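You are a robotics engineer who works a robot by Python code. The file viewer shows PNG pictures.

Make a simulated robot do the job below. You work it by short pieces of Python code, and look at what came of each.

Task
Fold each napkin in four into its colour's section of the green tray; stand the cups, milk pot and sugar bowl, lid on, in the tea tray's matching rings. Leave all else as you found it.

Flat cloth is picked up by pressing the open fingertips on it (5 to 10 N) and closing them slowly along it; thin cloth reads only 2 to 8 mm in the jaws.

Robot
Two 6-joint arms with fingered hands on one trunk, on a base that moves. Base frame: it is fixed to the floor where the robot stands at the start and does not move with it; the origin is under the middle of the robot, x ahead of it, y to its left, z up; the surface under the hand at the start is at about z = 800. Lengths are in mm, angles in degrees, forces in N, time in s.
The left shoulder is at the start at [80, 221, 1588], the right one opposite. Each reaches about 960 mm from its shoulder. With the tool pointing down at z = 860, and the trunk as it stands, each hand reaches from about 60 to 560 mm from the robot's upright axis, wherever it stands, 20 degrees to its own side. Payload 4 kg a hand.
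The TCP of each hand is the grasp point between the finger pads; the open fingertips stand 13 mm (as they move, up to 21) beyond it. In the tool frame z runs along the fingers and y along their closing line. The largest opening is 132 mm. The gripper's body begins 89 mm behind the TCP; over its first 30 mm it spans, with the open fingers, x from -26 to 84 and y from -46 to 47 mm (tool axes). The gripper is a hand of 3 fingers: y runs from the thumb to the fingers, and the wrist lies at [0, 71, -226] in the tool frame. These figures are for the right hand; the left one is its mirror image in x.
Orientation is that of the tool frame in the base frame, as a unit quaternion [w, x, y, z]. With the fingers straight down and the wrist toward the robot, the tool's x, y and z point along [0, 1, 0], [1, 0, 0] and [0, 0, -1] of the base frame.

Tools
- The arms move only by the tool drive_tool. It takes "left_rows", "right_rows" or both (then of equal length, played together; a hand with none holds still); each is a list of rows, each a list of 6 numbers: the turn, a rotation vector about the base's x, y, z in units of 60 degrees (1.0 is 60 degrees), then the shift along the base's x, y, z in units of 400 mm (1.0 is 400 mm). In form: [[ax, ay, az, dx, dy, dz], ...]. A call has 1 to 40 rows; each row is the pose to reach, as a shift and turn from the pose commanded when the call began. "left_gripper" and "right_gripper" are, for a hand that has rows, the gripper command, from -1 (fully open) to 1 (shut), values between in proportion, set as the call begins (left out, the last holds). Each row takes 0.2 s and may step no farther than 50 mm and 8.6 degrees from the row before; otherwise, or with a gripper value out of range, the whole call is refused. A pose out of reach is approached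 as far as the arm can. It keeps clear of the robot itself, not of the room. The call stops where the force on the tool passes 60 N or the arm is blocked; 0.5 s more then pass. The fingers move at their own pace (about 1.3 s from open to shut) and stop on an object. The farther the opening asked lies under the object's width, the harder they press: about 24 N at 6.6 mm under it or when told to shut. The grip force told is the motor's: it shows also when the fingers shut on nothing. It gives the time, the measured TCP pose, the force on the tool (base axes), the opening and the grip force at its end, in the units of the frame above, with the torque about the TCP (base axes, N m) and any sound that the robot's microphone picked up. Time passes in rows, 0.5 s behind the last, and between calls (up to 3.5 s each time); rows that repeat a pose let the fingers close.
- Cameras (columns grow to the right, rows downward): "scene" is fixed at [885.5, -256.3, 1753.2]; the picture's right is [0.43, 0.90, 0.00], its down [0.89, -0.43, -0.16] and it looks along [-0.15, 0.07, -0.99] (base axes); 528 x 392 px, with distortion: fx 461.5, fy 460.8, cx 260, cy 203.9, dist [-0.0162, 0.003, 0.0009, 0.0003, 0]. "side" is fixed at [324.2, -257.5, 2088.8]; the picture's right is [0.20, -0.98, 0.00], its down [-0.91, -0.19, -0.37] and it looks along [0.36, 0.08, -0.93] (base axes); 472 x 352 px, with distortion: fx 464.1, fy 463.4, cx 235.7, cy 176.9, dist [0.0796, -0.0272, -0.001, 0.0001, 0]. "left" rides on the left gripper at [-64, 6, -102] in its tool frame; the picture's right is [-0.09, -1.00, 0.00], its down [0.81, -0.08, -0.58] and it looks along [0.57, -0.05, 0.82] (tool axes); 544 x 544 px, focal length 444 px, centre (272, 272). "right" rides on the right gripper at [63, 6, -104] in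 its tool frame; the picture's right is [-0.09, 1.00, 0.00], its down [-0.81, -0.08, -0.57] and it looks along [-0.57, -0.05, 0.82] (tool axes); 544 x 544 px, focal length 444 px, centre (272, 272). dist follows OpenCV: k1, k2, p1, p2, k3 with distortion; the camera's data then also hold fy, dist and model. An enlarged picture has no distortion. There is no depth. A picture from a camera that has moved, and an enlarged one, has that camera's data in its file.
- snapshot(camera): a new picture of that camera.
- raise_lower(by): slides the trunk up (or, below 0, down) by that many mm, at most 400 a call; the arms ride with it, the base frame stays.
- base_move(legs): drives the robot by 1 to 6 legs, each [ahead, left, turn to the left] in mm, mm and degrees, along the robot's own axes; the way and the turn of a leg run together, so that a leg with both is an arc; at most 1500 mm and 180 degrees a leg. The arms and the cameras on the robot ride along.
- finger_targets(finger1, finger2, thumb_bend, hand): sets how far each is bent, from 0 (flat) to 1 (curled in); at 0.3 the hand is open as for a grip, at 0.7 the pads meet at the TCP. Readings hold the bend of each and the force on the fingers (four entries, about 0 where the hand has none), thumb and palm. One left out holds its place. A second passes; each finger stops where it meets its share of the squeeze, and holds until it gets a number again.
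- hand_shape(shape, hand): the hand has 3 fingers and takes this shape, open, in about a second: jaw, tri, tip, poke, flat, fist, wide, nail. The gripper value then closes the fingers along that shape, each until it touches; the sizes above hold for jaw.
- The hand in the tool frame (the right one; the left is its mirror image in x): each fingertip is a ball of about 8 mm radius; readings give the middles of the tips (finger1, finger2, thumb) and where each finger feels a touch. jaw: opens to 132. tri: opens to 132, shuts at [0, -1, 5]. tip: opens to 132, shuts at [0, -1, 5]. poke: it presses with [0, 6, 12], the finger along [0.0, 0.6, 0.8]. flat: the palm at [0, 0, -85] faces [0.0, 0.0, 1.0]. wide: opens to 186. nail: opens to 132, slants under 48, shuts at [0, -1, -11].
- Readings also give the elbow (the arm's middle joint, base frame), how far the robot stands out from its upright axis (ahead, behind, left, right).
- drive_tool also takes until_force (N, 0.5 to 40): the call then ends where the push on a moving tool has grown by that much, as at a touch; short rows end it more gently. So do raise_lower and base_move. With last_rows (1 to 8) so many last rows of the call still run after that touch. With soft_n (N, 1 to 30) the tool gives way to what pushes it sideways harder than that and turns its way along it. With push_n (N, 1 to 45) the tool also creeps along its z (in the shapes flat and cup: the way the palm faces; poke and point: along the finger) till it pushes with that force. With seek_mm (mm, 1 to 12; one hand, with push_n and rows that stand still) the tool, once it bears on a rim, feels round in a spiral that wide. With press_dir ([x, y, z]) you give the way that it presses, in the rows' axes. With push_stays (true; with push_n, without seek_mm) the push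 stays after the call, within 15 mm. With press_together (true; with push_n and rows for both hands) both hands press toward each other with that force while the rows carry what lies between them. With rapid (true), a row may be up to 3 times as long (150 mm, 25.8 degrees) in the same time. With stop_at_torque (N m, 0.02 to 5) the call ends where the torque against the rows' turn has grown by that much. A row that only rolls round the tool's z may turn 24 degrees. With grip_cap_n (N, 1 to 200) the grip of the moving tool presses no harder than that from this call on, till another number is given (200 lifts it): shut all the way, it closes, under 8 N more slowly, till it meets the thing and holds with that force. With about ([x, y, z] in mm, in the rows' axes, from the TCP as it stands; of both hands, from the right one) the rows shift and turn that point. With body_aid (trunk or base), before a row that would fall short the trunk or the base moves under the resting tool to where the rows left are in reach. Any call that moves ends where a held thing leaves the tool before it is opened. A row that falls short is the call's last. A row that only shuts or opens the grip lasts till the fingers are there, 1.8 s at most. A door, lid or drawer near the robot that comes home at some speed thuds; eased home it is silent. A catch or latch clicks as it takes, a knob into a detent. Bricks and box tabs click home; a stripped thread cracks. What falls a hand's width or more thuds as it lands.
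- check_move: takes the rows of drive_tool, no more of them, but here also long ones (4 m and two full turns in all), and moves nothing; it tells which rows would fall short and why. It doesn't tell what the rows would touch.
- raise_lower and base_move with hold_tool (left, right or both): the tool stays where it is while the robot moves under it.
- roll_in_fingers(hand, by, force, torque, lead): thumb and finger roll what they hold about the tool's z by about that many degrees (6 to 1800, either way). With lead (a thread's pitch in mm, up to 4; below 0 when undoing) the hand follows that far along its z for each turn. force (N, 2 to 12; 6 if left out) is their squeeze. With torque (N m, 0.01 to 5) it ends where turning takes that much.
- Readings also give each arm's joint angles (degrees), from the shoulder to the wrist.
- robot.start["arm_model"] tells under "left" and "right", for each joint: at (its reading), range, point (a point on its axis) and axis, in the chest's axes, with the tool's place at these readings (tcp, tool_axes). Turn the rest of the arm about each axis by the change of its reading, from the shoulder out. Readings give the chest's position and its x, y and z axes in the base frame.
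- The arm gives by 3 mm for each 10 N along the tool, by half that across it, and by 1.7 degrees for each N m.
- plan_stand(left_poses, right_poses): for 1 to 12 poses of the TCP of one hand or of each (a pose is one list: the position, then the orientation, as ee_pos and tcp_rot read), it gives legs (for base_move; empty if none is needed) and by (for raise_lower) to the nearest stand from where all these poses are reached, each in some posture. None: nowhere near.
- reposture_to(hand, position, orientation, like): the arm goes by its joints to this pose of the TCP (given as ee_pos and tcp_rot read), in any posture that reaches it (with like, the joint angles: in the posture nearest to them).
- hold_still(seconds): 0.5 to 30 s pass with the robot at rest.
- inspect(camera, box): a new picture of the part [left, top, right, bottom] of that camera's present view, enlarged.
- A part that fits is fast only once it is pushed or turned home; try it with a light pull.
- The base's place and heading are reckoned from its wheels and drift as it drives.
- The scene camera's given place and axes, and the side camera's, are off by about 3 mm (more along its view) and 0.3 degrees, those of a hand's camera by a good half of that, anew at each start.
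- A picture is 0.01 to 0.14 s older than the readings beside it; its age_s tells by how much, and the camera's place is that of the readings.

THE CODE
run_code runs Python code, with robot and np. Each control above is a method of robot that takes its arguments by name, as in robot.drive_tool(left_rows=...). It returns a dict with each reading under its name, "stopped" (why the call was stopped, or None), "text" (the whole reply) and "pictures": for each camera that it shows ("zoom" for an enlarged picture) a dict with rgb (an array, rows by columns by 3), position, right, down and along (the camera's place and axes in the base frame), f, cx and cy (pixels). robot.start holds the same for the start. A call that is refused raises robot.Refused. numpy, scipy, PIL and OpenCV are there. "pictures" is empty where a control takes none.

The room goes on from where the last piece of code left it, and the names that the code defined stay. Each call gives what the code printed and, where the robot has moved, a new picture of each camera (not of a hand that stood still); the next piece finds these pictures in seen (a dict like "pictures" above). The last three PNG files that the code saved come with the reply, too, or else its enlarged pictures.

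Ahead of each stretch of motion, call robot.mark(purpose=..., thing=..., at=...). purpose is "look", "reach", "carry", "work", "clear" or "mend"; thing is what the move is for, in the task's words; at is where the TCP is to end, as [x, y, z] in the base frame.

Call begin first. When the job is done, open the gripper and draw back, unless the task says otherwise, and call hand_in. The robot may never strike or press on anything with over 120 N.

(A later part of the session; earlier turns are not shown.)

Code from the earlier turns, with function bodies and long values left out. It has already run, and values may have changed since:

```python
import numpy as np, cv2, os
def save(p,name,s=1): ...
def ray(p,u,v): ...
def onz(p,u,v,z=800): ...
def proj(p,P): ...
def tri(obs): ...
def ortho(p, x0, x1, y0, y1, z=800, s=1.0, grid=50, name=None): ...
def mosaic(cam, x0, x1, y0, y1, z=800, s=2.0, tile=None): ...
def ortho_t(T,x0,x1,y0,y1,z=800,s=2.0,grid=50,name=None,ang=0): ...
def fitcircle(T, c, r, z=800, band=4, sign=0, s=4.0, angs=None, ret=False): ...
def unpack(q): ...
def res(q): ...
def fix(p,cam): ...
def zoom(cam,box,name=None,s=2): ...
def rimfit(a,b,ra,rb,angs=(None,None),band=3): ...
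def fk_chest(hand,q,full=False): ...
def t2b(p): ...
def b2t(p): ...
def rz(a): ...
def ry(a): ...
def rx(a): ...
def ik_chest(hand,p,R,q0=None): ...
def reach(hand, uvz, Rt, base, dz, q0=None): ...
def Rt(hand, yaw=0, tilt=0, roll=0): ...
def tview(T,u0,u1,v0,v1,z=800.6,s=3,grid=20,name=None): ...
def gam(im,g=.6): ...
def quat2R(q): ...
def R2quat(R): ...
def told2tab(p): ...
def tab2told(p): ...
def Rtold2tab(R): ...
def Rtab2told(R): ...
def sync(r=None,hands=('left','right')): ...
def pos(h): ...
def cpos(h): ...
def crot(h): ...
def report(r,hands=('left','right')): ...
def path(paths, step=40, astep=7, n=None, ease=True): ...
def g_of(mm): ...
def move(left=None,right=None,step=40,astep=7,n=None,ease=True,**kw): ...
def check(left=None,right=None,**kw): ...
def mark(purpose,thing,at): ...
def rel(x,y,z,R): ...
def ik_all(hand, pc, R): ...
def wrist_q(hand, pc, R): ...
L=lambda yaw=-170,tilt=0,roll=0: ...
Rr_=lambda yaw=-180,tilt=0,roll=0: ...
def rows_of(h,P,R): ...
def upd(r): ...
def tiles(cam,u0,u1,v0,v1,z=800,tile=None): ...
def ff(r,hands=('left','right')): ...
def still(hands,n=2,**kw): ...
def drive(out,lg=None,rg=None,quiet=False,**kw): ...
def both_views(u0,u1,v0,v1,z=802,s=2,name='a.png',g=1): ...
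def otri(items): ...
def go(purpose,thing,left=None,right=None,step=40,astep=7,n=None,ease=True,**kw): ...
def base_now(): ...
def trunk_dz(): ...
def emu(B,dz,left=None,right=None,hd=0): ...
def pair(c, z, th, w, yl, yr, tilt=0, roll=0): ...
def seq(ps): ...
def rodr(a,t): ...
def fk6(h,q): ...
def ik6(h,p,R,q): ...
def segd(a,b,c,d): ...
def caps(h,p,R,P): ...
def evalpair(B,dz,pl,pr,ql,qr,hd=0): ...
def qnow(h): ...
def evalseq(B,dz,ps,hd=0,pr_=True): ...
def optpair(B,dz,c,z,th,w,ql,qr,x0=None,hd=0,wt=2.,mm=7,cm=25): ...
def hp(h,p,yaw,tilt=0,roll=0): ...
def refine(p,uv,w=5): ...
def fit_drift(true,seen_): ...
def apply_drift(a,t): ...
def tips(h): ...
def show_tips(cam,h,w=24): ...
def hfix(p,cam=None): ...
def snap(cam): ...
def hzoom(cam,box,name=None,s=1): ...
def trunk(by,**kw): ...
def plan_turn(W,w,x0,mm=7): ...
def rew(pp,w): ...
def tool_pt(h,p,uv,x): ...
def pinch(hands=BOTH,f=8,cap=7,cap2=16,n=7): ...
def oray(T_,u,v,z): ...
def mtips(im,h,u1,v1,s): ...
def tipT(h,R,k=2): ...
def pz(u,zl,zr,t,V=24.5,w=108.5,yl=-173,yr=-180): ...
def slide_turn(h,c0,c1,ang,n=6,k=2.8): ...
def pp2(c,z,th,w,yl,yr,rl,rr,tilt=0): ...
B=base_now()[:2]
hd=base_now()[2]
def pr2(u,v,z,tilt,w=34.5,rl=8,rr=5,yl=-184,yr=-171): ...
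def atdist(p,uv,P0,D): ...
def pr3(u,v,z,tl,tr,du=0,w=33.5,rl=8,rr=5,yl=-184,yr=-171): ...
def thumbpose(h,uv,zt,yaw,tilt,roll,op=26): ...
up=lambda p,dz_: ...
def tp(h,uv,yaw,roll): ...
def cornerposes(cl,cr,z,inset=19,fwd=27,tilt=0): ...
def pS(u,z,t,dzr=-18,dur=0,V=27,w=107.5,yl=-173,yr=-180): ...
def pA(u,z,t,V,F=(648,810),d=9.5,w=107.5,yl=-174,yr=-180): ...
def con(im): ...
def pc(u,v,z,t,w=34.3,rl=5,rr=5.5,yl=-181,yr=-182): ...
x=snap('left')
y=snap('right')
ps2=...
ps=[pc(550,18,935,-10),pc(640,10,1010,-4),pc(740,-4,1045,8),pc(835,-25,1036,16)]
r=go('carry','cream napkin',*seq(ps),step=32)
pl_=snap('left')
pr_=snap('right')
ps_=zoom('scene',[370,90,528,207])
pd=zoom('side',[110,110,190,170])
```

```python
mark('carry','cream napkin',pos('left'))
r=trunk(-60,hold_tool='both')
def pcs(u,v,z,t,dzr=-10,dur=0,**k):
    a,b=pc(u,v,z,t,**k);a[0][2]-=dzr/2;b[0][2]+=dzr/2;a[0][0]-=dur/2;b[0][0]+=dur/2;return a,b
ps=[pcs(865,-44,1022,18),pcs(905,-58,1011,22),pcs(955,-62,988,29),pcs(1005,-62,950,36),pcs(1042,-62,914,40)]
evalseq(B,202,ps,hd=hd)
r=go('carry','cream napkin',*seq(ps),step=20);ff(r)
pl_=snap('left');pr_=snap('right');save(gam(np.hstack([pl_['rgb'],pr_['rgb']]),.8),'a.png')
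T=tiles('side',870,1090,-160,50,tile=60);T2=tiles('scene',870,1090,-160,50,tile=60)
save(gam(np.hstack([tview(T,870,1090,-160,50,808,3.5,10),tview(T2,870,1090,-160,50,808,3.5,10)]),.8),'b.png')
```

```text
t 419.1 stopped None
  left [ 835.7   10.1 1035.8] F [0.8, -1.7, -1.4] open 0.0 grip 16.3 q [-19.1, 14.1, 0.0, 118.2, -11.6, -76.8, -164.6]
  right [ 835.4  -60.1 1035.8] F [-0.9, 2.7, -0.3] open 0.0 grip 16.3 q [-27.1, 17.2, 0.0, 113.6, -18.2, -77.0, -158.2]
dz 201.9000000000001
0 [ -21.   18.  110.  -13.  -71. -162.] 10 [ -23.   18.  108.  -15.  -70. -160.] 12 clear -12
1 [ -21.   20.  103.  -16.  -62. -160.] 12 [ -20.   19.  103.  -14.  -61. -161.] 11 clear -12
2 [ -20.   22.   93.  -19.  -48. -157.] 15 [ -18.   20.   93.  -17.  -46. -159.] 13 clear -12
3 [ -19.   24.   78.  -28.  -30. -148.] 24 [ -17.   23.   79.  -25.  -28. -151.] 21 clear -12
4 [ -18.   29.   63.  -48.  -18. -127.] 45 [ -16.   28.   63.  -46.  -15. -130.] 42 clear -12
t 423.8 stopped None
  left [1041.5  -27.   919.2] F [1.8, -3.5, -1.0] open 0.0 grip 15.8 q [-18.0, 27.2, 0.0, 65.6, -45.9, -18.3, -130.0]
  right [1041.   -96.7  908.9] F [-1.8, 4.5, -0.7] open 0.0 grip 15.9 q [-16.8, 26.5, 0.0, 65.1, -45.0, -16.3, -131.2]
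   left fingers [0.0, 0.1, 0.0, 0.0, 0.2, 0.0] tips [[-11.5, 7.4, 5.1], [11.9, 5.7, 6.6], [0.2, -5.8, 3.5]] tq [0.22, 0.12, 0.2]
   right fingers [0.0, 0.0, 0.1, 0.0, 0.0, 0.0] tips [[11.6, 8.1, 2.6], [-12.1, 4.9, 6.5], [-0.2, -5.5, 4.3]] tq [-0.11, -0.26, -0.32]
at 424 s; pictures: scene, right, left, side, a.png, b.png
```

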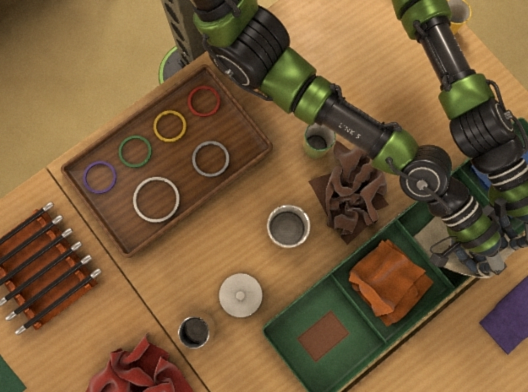

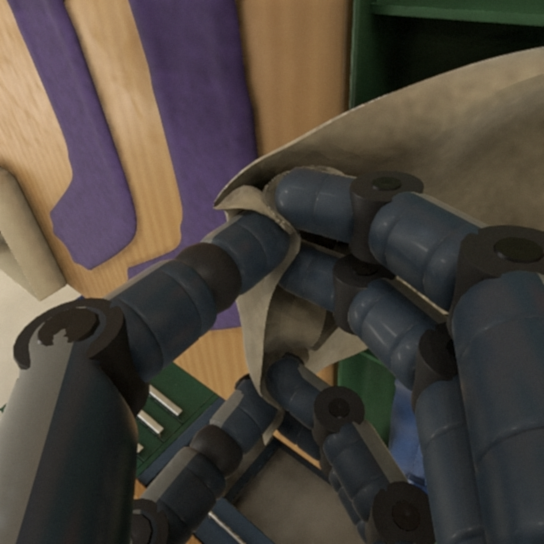

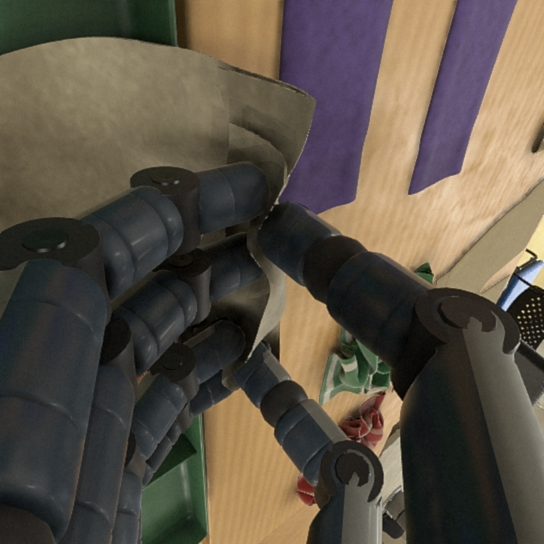

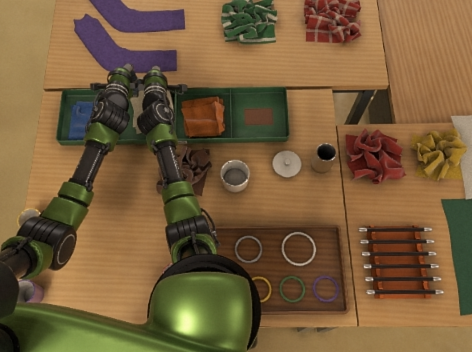

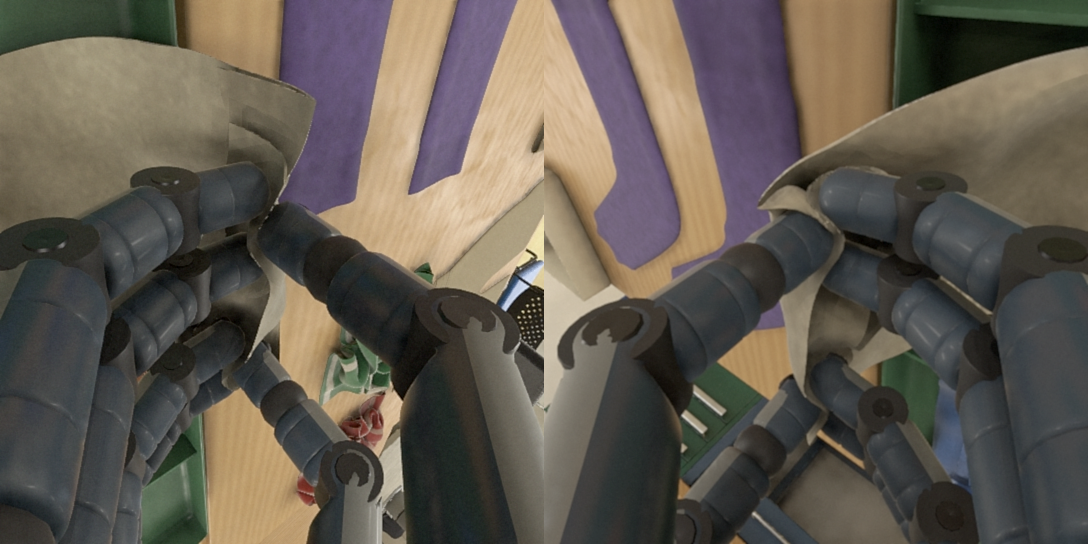

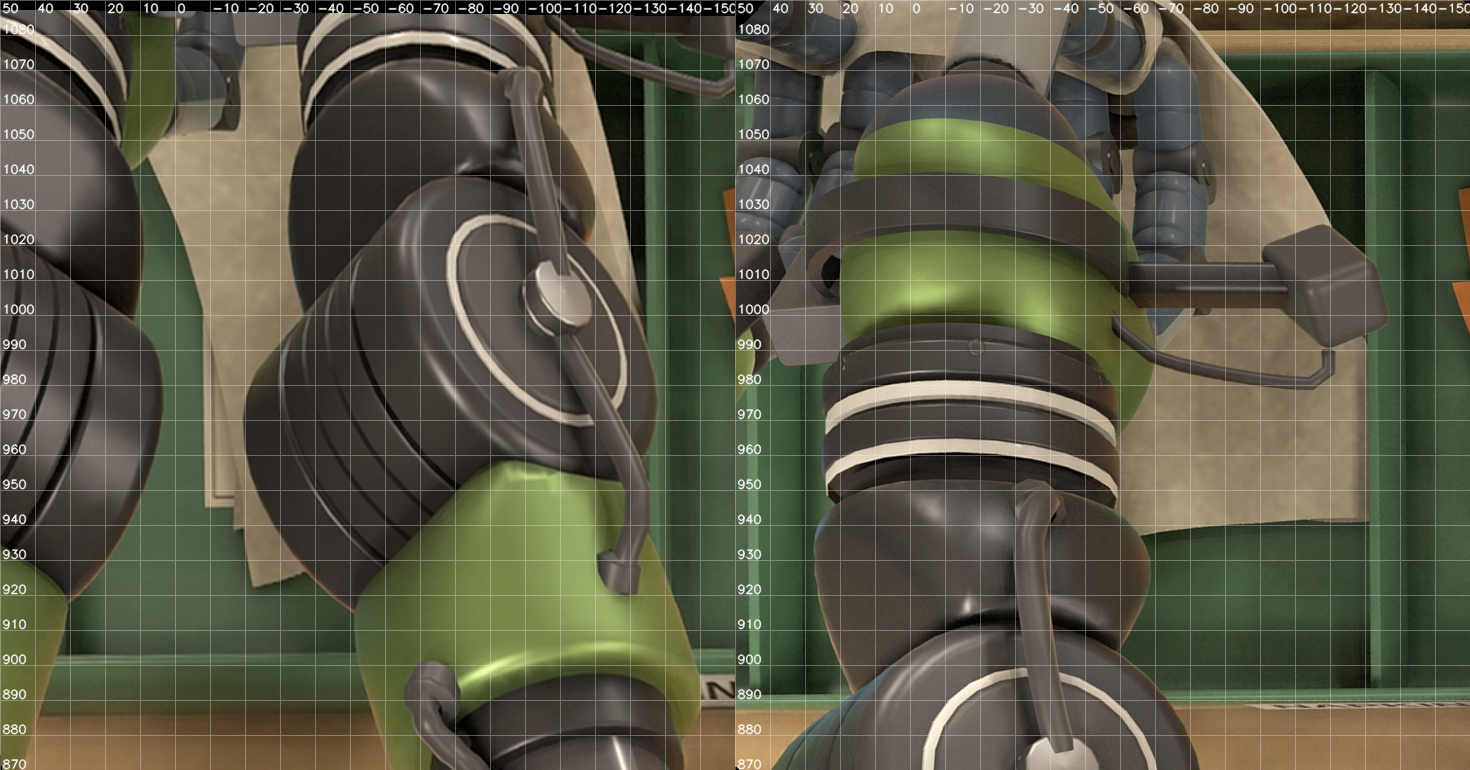

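```python
k=dict(dzr=-17,w=33.3)
ps=[pcs(995,-55,958,34,dzr=-14,w=33.6),pcs(945,-44,994,26,**k),pcs(932,-42,993,24,**k),pcs(982,-48,953,32,**k),pcs(1030,-52,912,38,**k)]
evalseq(B,202,ps,hd=hd)
r=go('mend','cream napkin',*seq(ps),step=20);ff(r)
pl_=snap('left');pr_=snap('right');save(gam(np.hstack([pl_['rgb'],pr_['rgb']]),.8),'a.png')
T=tiles('side',870,1090,-160,50,tile=60);T2=tiles('scene',870,1090,-160,50,tile=60)
save(gam(np.hstack([tview(T,870,1090,-160,50,808,3.5,10),tview(T2,870,1090,-160,50,808,3.5,10)]),.8),'b.png')
```

```text
0 [ -19.   23.   82.  -24.  -34. -153.] 19 [ -18.   23.   81.  -23.  -32. -153.] 19 clear -13
1 [ -18.   22.   96.  -15.  -53. -161.] 11 [ -20.   21.   93.  -17.  -50. -158.] 14 clear -13
2 [ -18.   21.   98.  -14.  -56. -161.] 11 [ -21.   21.   95.  -17.  -53. -158.] 14 clear -13
3 [ -18.   22.   85.  -21.  -37. -155.] 17 [ -19.   22.   82.  -23.  -35. -152.] 20 clear -13
4 [ -18.   27.   67.  -38.  -21. -138.] 34 [ -18.   27.   64.  -43.  -18. -133.] 39 clear -13
t 427.8 stopped None
  left [1029.1  -17.8  920.9] F [1.1, -3.0, -1.2] open 0.0 grip 15.5 q [-17.4, 25.2, 0.0, 70.1, -36.5, -21.1, -139.3]
  right [1028.7  -85.8  903.8] F [-2.2, 4.4, 0.1] open 0.0 grip 16.1 q [-18.2, 25.6, 0.0, 66.6, -42.9, -19.0, -132.9]
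   left fingers [0.0, 0.1, 0.1, 0.0, 0.1, 0.0] tips [[-11.5, 7.4, 5.1], [11.9, 5.7, 6.6], [0.2, -5.8, 3.5]] tq [0.17, 0.07, 0.12]
   right fingers [0.0, 0.0, 0.0, 0.1, 0.0, 0.0] tips [[12.3, 7.8, 4.0], [-12.1, 4.9, 6.5], [-0.8, -4.8, 4.0]] tq [-0.13, -0.27, -0.29]
at 428 s; pictures: scene, right, left, side, a.png, b.png
```

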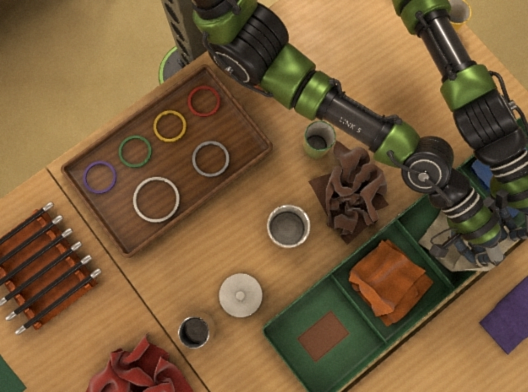

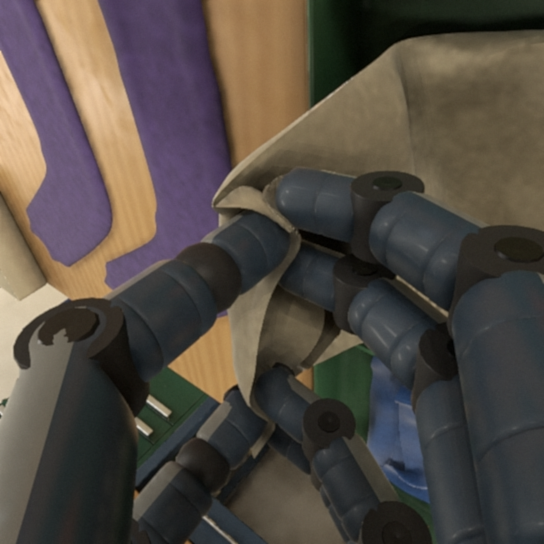

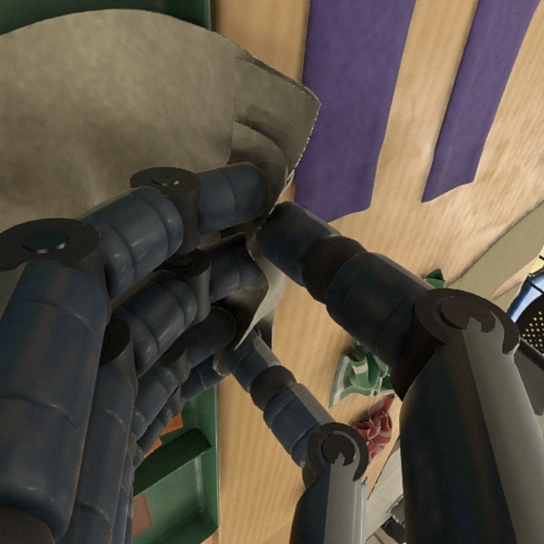

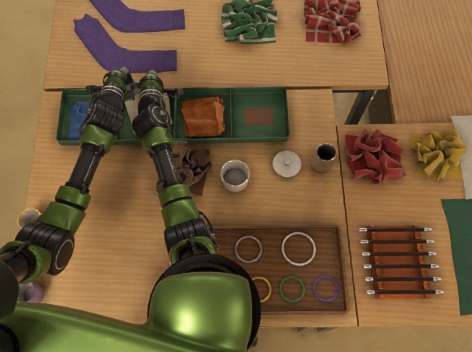

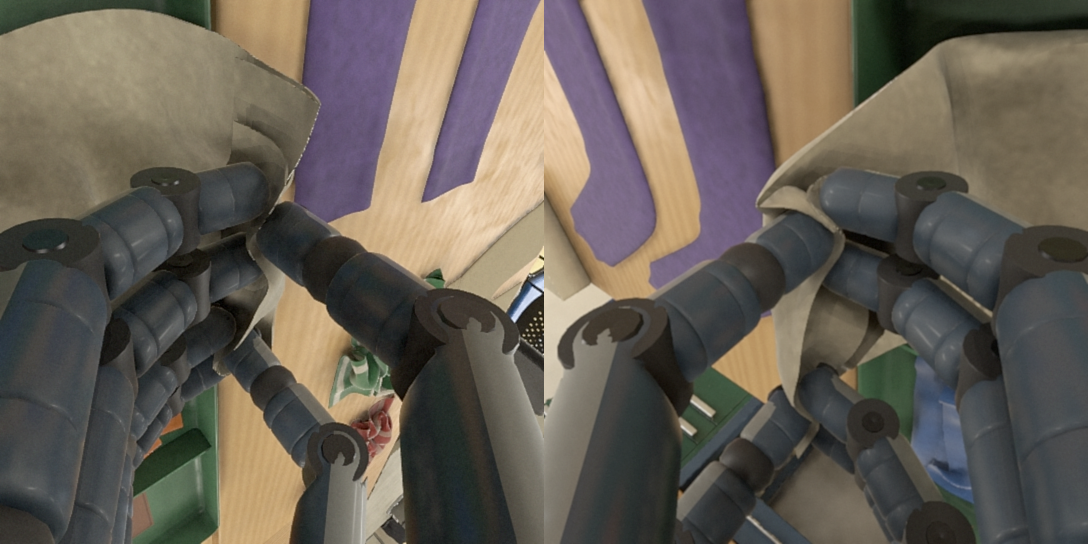

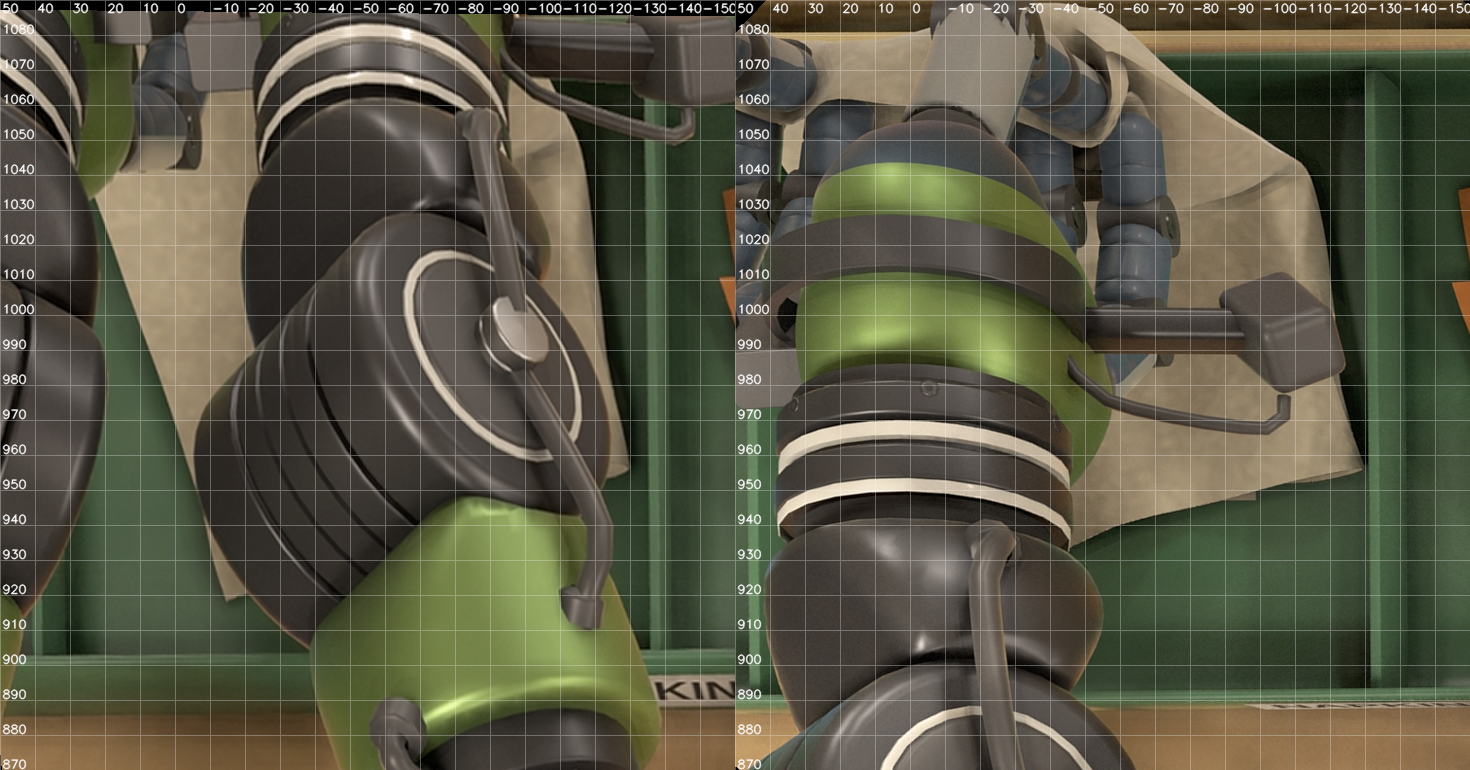

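```python
a=(np.array([1036,-40,905.]),Rt('left',-184,36,5));b=(np.array([1016,-103,899.]),Rt('right',-179,34,5.5))
r=go('work','cream napkin',[a],[b],step=10);ff(r)
pl_=snap('left');pr_=snap('right');save(gam(np.hstack([pl_['rgb'],pr_['rgb']]),.8),'a.png')
T=tiles('side',870,1090,-160,50,tile=60);T2=tiles('scene',870,1090,-160,50,tile=60)
save(gam(np.hstack([tview(T,870,1090,-160,50,808,3.5,10),tview(T2,870,1090,-160,50,808,3.5,10)]),.8),'b.png')
```

```text
t 429.3 stopped None
  left [1035.4  -39.1  905. ] F [1.0, -1.9, -0.5] open 0.0 grip 15.8 q [-18.8, 28.4, 0.0, 63.6, -36.7, -19.7, -140.6]
  right [1015.2 -104.1  898.7] F [-1.3, 3.5, -1.3] open 0.0 grip 16.1 q [-16.8, 24.0, 0.0, 70.5, -32.7, -24.1, -140.9]
   left fingers [0.0, 0.0, 0.0, 0.0, 0.0, 0.1] tips [[-11.5, 7.4, 5.1], [11.9, 5.7, 6.6], [0.2, -5.8, 3.5]] tq [0.09, 0.12, 0.04]
   right fingers [0.1, 0.1, 0.1, 0.0, 0.0, 0.0] tips [[12.5, 8.1, 2.8], [-12.1, 4.9, 6.5], [-0.8, -4.8, 4.0]] tq [-0.11, -0.32, -0.26]
at 430 s; pictures: scene, right, left, side, a.png, b.png
```

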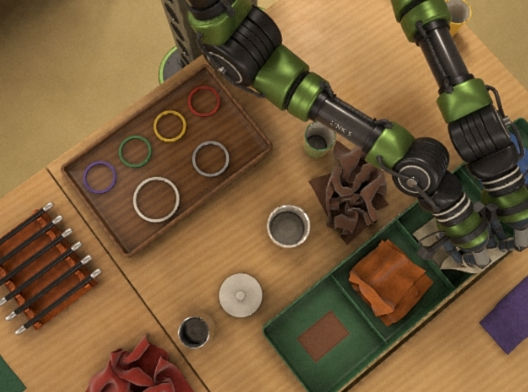

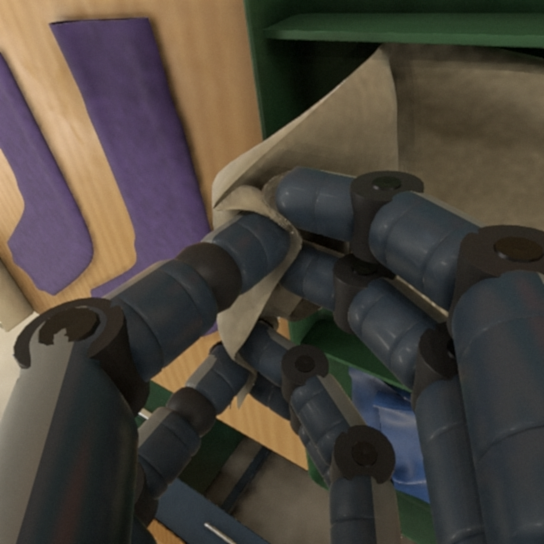

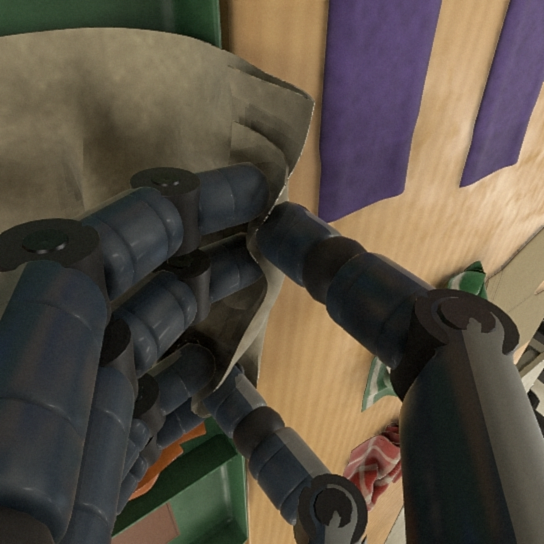

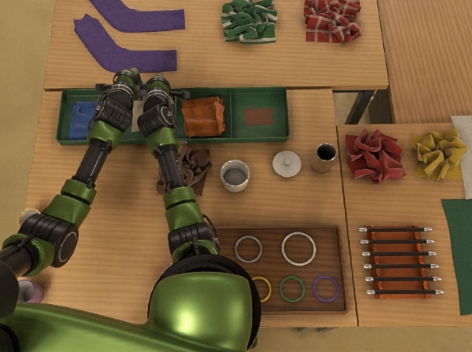

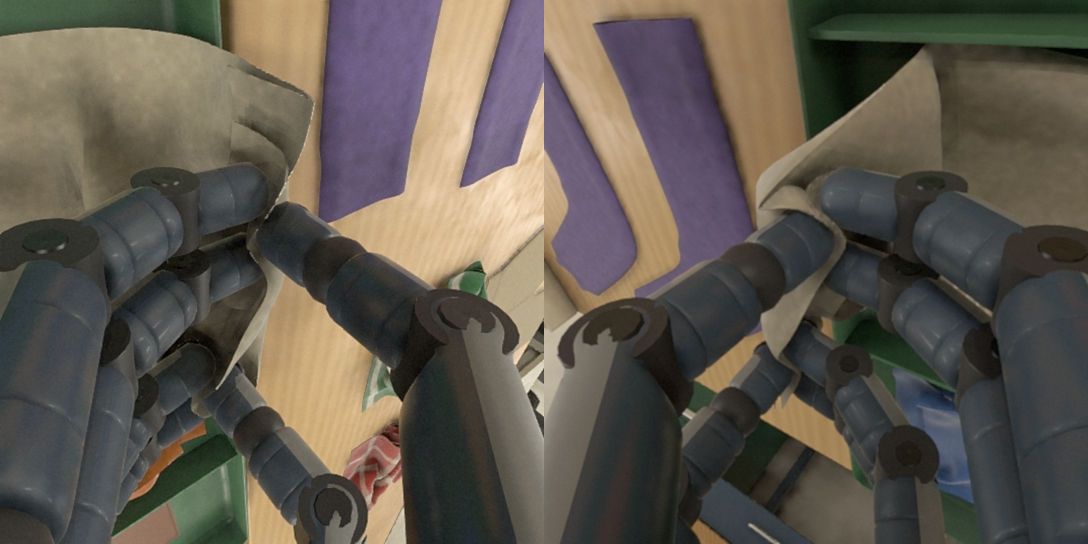

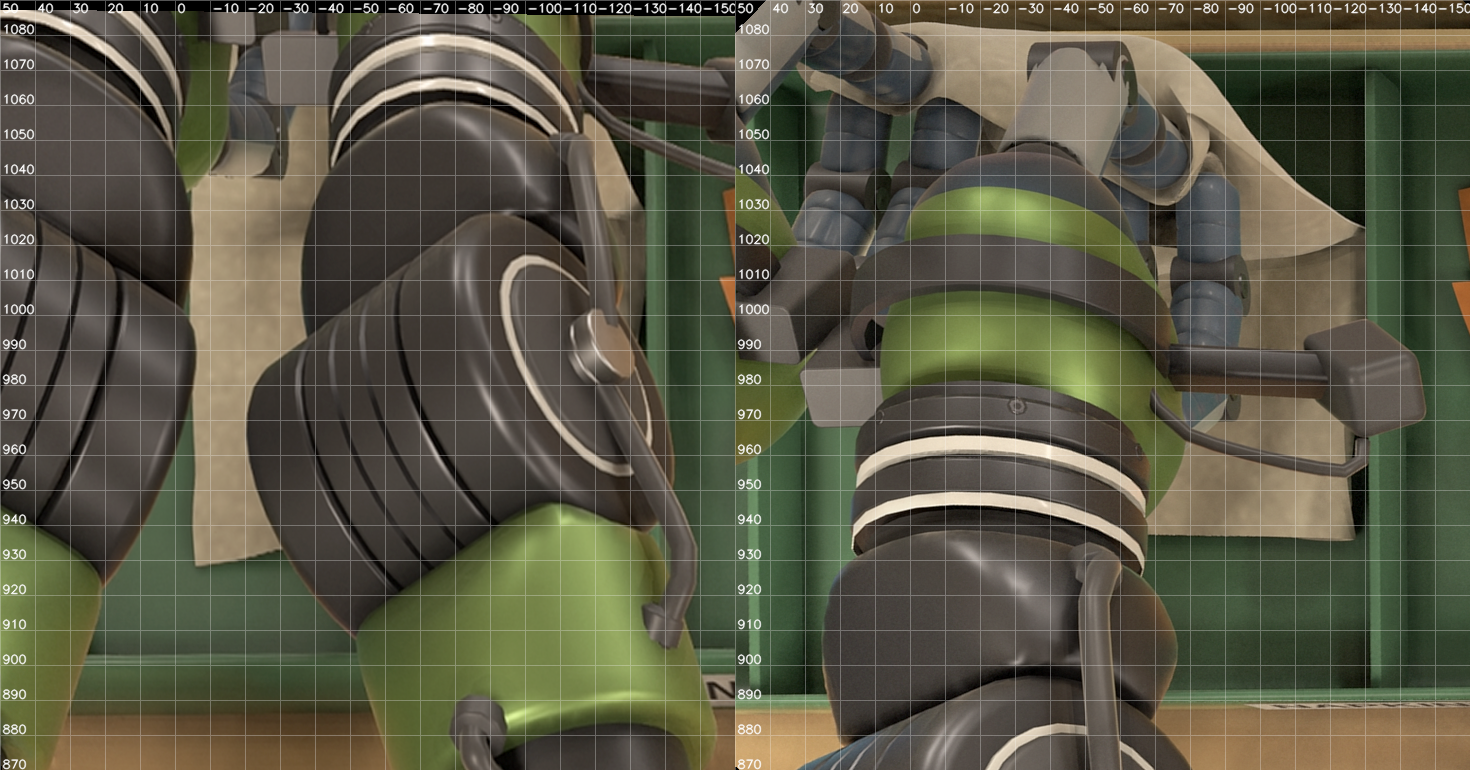

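```python
k=dict(w=33.3)
ps=[pcs(1024,-73,880,27,dzr=-5,dur=-8,**k),pcs(1012,-74,857,17,dzr=-3,dur=0,**k)]
evalseq(B,202,ps+[pcs(978,-75,826,0,dzr=0,dur=8,**k)],hd=hd)
r=go('work','cream napkin',*seq(ps),step=11);ff(r)
pl_=snap('left');pr_=snap('right');save(gam(np.hstack([pl_['rgb'],pr_['rgb']]),.8),'a.png')
T=tiles('side',870,1090,-160,50,tile=60);T2=tiles('scene',870,1090,-160,50,tile=60)
save(gam(np.hstack([tview(T,870,1090,-160,50,808,3.5,10),tview(T2,870,1090,-160,50,808,3.5,10)]),.8),'b.png')
```

```text
0 [ -19.   33.   56.  -29.  -26. -143.] 29 [ -15.   29.   62.  -20.  -26. -154.] 18 clear -14
1 [ -18.   37.   51.  -20.  -33. -151.] 21 [ -14.   34.   55.  -13.  -33. -159.] 13 clear -14
2 [ -18.   43.   38.  -10.  -42. -157.] 15 [ -13.   42.   41.   -5.  -43. -164.] 8 clear -14
t 435.5 stopped None
  left [1011.5  -39.7  859.3] F [1.2, -0.9, -0.8] open 0.0 grip 16.0 q [-18.2, 34.6, 0.0, 54.6, -19.3, -34.0, -151.7]
  right [1011.2 -108.   855.9] F [-0.4, 2.1, -0.2] open 0.0 grip 15.7 q [-14.7, 32.3, 0.0, 58.0, -13.0, -33.8, -158.9]
   left fingers [0.0, 0.0, 0.0, 0.0, 0.0, 0.0] tips [[-11.5, 7.4, 5.1], [11.9, 5.7, 6.6], [0.2, -5.8, 3.5]] tq [0.04, 0.12, 0.01]
   right fingers [0.1, 0.0, 0.0, 0.1, 0.0, 0.0] tips [[11.9, 8.3, 3.5], [-12.1, 4.9, 6.5], [-0.8, -4.8, 4.0]] tq [-0.11, -0.06, -0.08]
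at 436 s; pictures: scene, right, left, side, a.png, b.png
```

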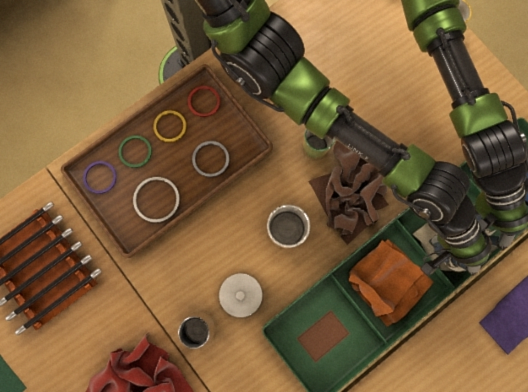

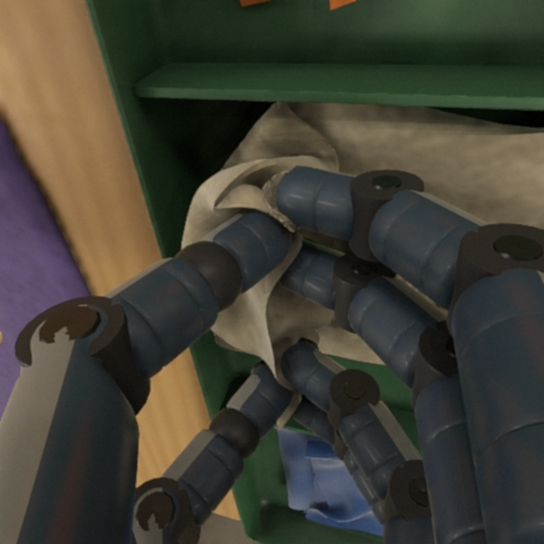

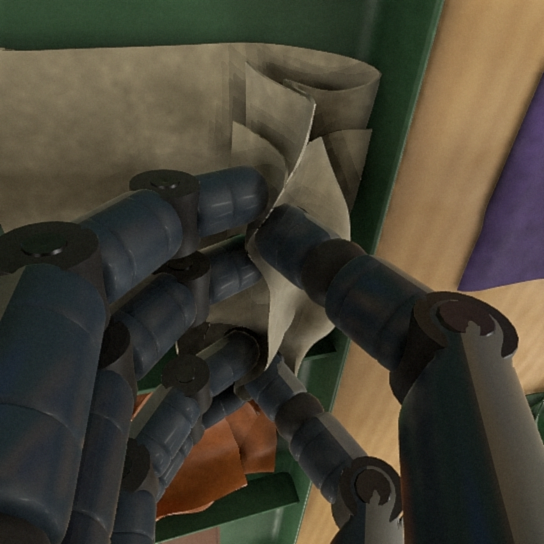

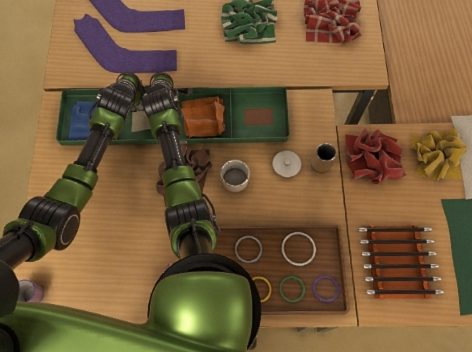

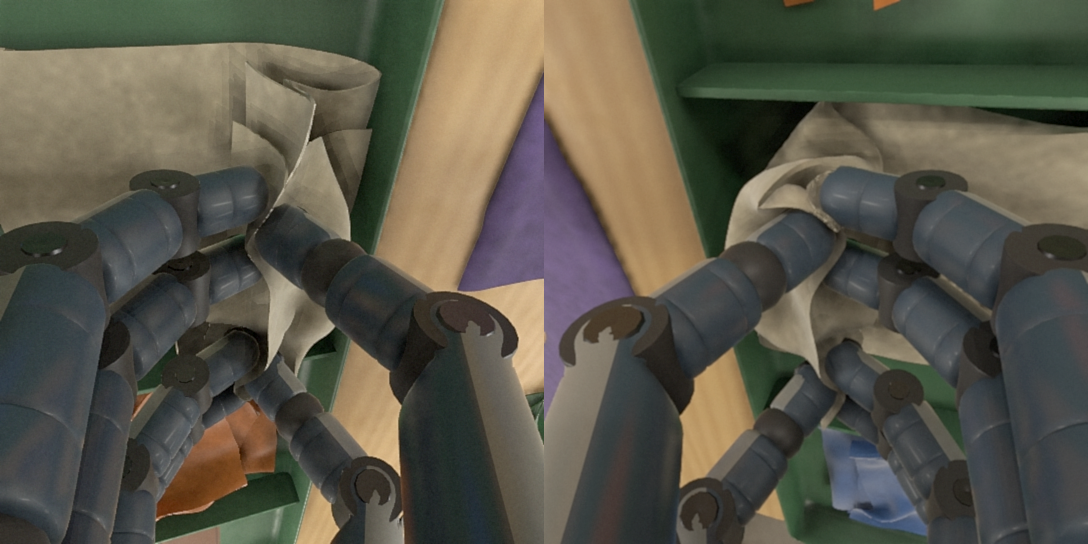

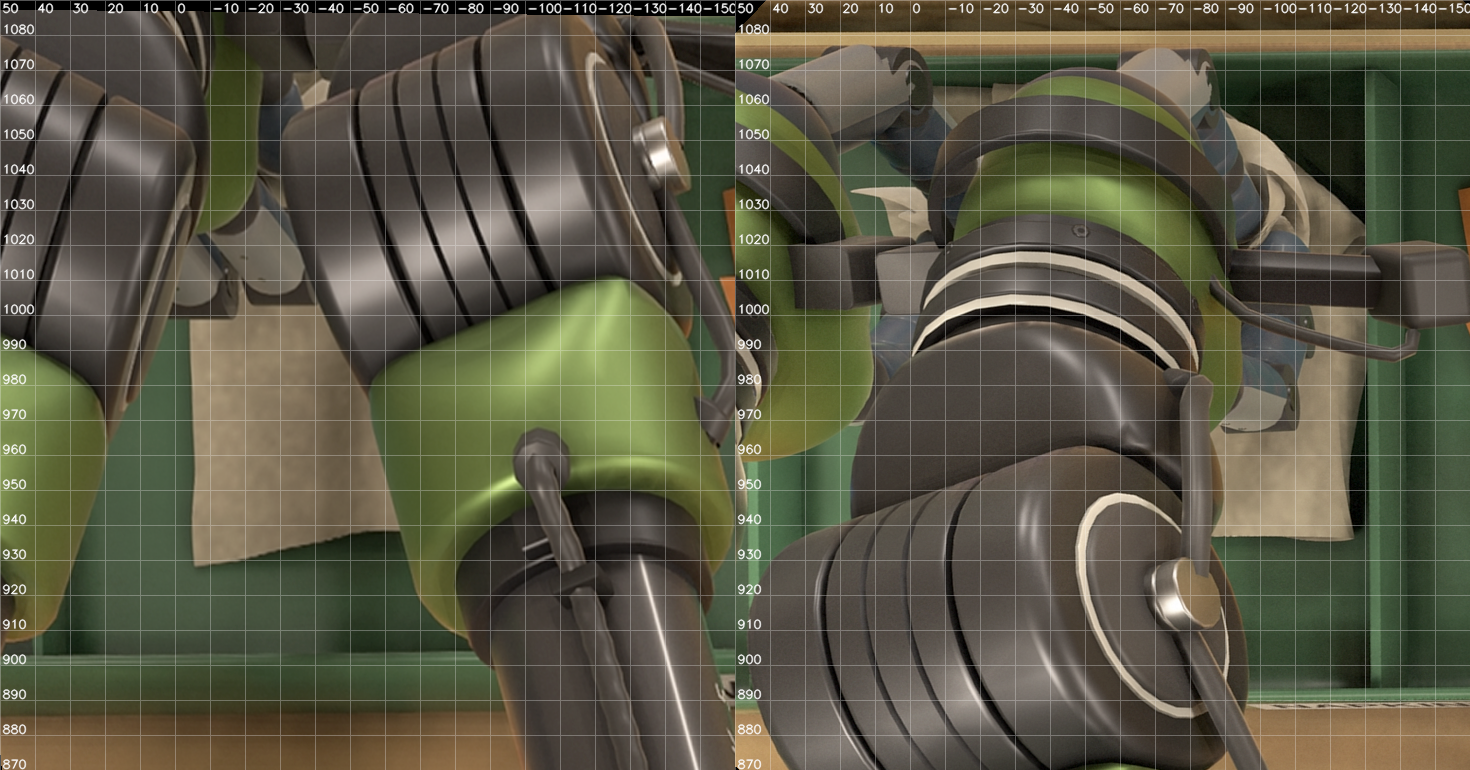

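```python
ps=[pcs(992,-74,843,9,dzr=0,dur=4,**k),pcs(974,-74,829,2,dzr=0,dur=6,**k)]
r=go('work','cream napkin',*seq(ps),step=11);ff(r)
pl_=snap('left');pr_=snap('right');save(gam(np.hstack([pl_['rgb'],pr_['rgb']]),.8),'a.png',1.3)
save(gam(np.hstack([mtips(tview([pl_],900,1070,-80,40,809,4.5,10),'left',1070,40,4.5),mtips(tview([pr_],900,1070,-160,-40,809,4.5,10),'right',1070,-40,4.5)]),.8),'c.png')
```

```text
t 437.9 stopped None
  left [970.6 -39.6 829.2] F [1.2, -0.8, -1.0] open 0.0 grip 16.0 q [-17.8, 37.9, 0.0, 48.6, -10.5, -45.0, -157.2]
  right [ 976.  -108.2  829.1] F [0.2, 2.4, 0.7] open 0.0 grip 15.7 q [-14.2, 36.4, 0.0, 51.1, -6.3, -45.2, -162.8]
   left fingers [0.0, 0.0, 0.1, 0.0, 0.1, 0.0] tips [[-11.5, 7.4, 5.1], [11.9, 5.7, 6.6], [0.2, -5.8, 3.5]] tq [0.0, 0.07, 0.0]
   right fingers [0.0, 0.1, 0.0, 0.0, 0.1, 0.1] tips [[11.9, 8.3, 3.5], [-12.1, 4.9, 6.5], [-0.8, -4.8, 4.0]] tq [-0.2, 0.07, -0.04]
at 438 s; pictures: scene, right, left, side, a.png, c.png
```

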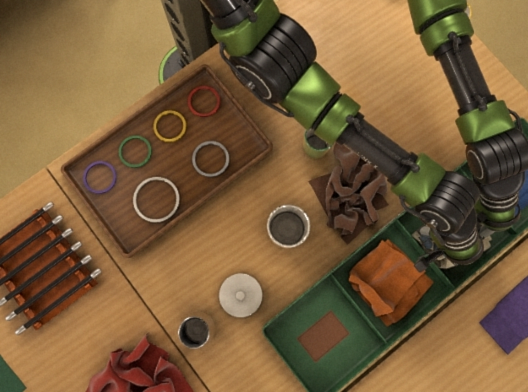

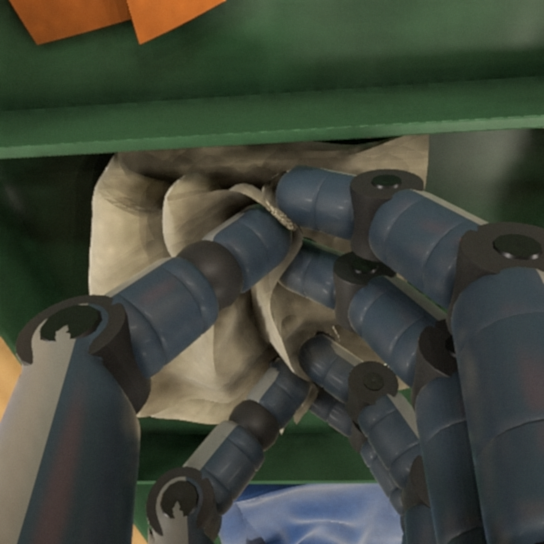

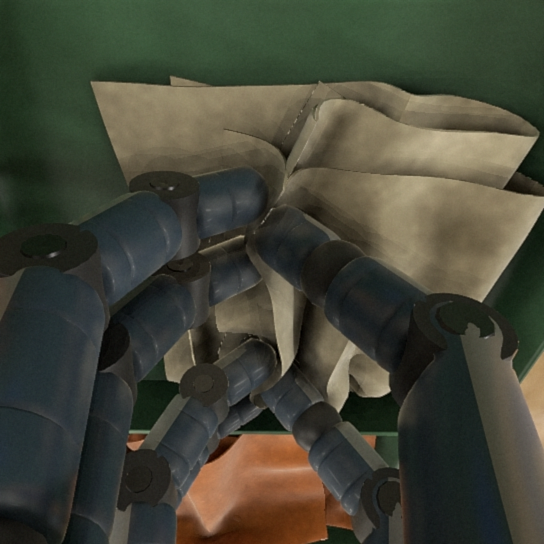

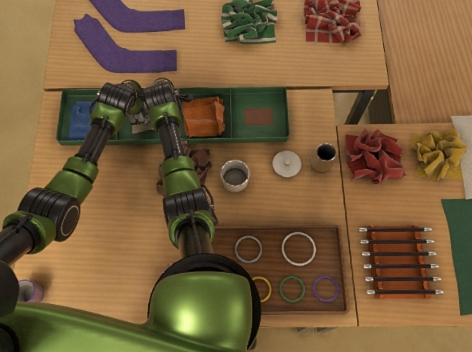

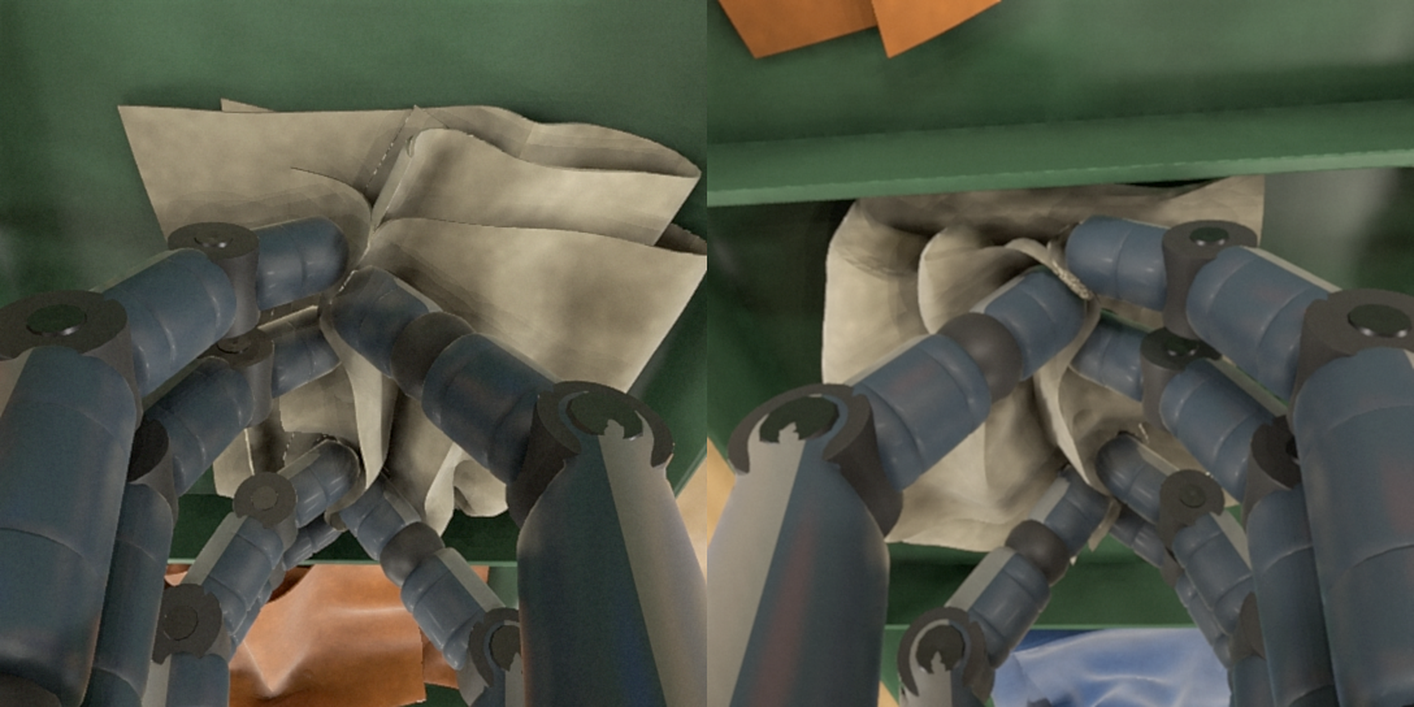

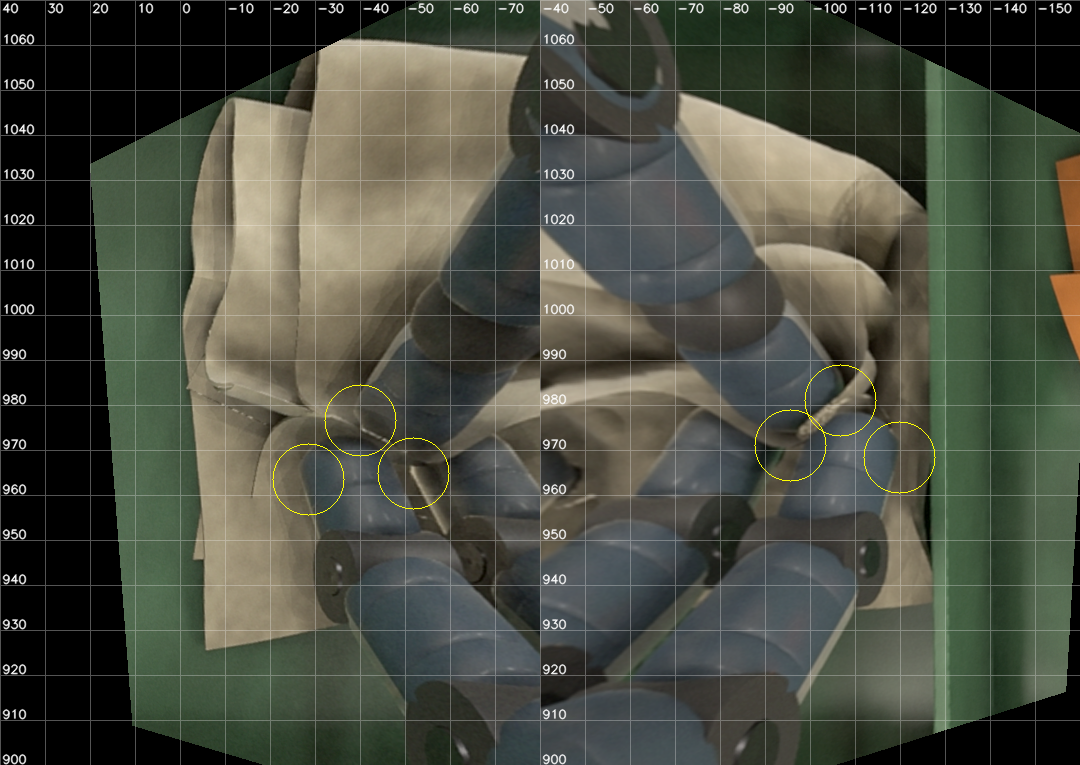

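```python
ps=[pcs(966,-73,846,0,dzr=0,dur=4,**k),pcs(964,-73,840,-3,dzr=0,dur=4,**k),pcs(978,-73,825,-3,dzr=0,dur=3,**k)]
r=go('work','cream napkin',*seq(ps),step=9);ff(r)
pl_=snap('left');pr_=snap('right');save(gam(np.hstack([pl_['rgb'],pr_['rgb']]),.8),'a.png',1.3)
save(gam(np.hstack([mtips(tview([pl_],900,1070,-80,40,809,4.5,10),'left',1070,40,4.5),mtips(tview([pr_],900,1070,-160,-40,809,4.5,10),'right',1070,-40,4.5)]),.8),'c.png')
```

```text
t 440.0 stopped None
  left [975.3 -39.  825.3] F [-0.8, -1.4, -1.1] open 0.0 grip 16.7 q [-17.0, 44.2, 0.0, 37.4, -8.2, -44.5, -158.4]
  right [ 978.2 -107.   825.5] F [-0.2, 1.4, 1.1] open 0.0 grip 16.1 q [-13.8, 42.2, 0.0, 41.1, -4.4, -46.0, -163.6]
   left fingers [0.1, 0.0, 0.0, 0.0, 0.0, 0.1] tips [[-11.5, 7.4, 5.1], [11.9, 5.7, 6.6], [0.2, -5.8, 3.5]] tq [0.1, -0.16, 0.02]
   right fingers [0.1, 0.1, 0.1, 0.0, 0.0, 0.0] tips [[11.9, 8.3, 3.5], [-12.1, 4.9, 6.5], [-0.8, -4.8, 4.0]] tq [-0.12, 0.02, -0.04]
at 440 s; pictures: scene, right, left, side, a.png, c.png
```

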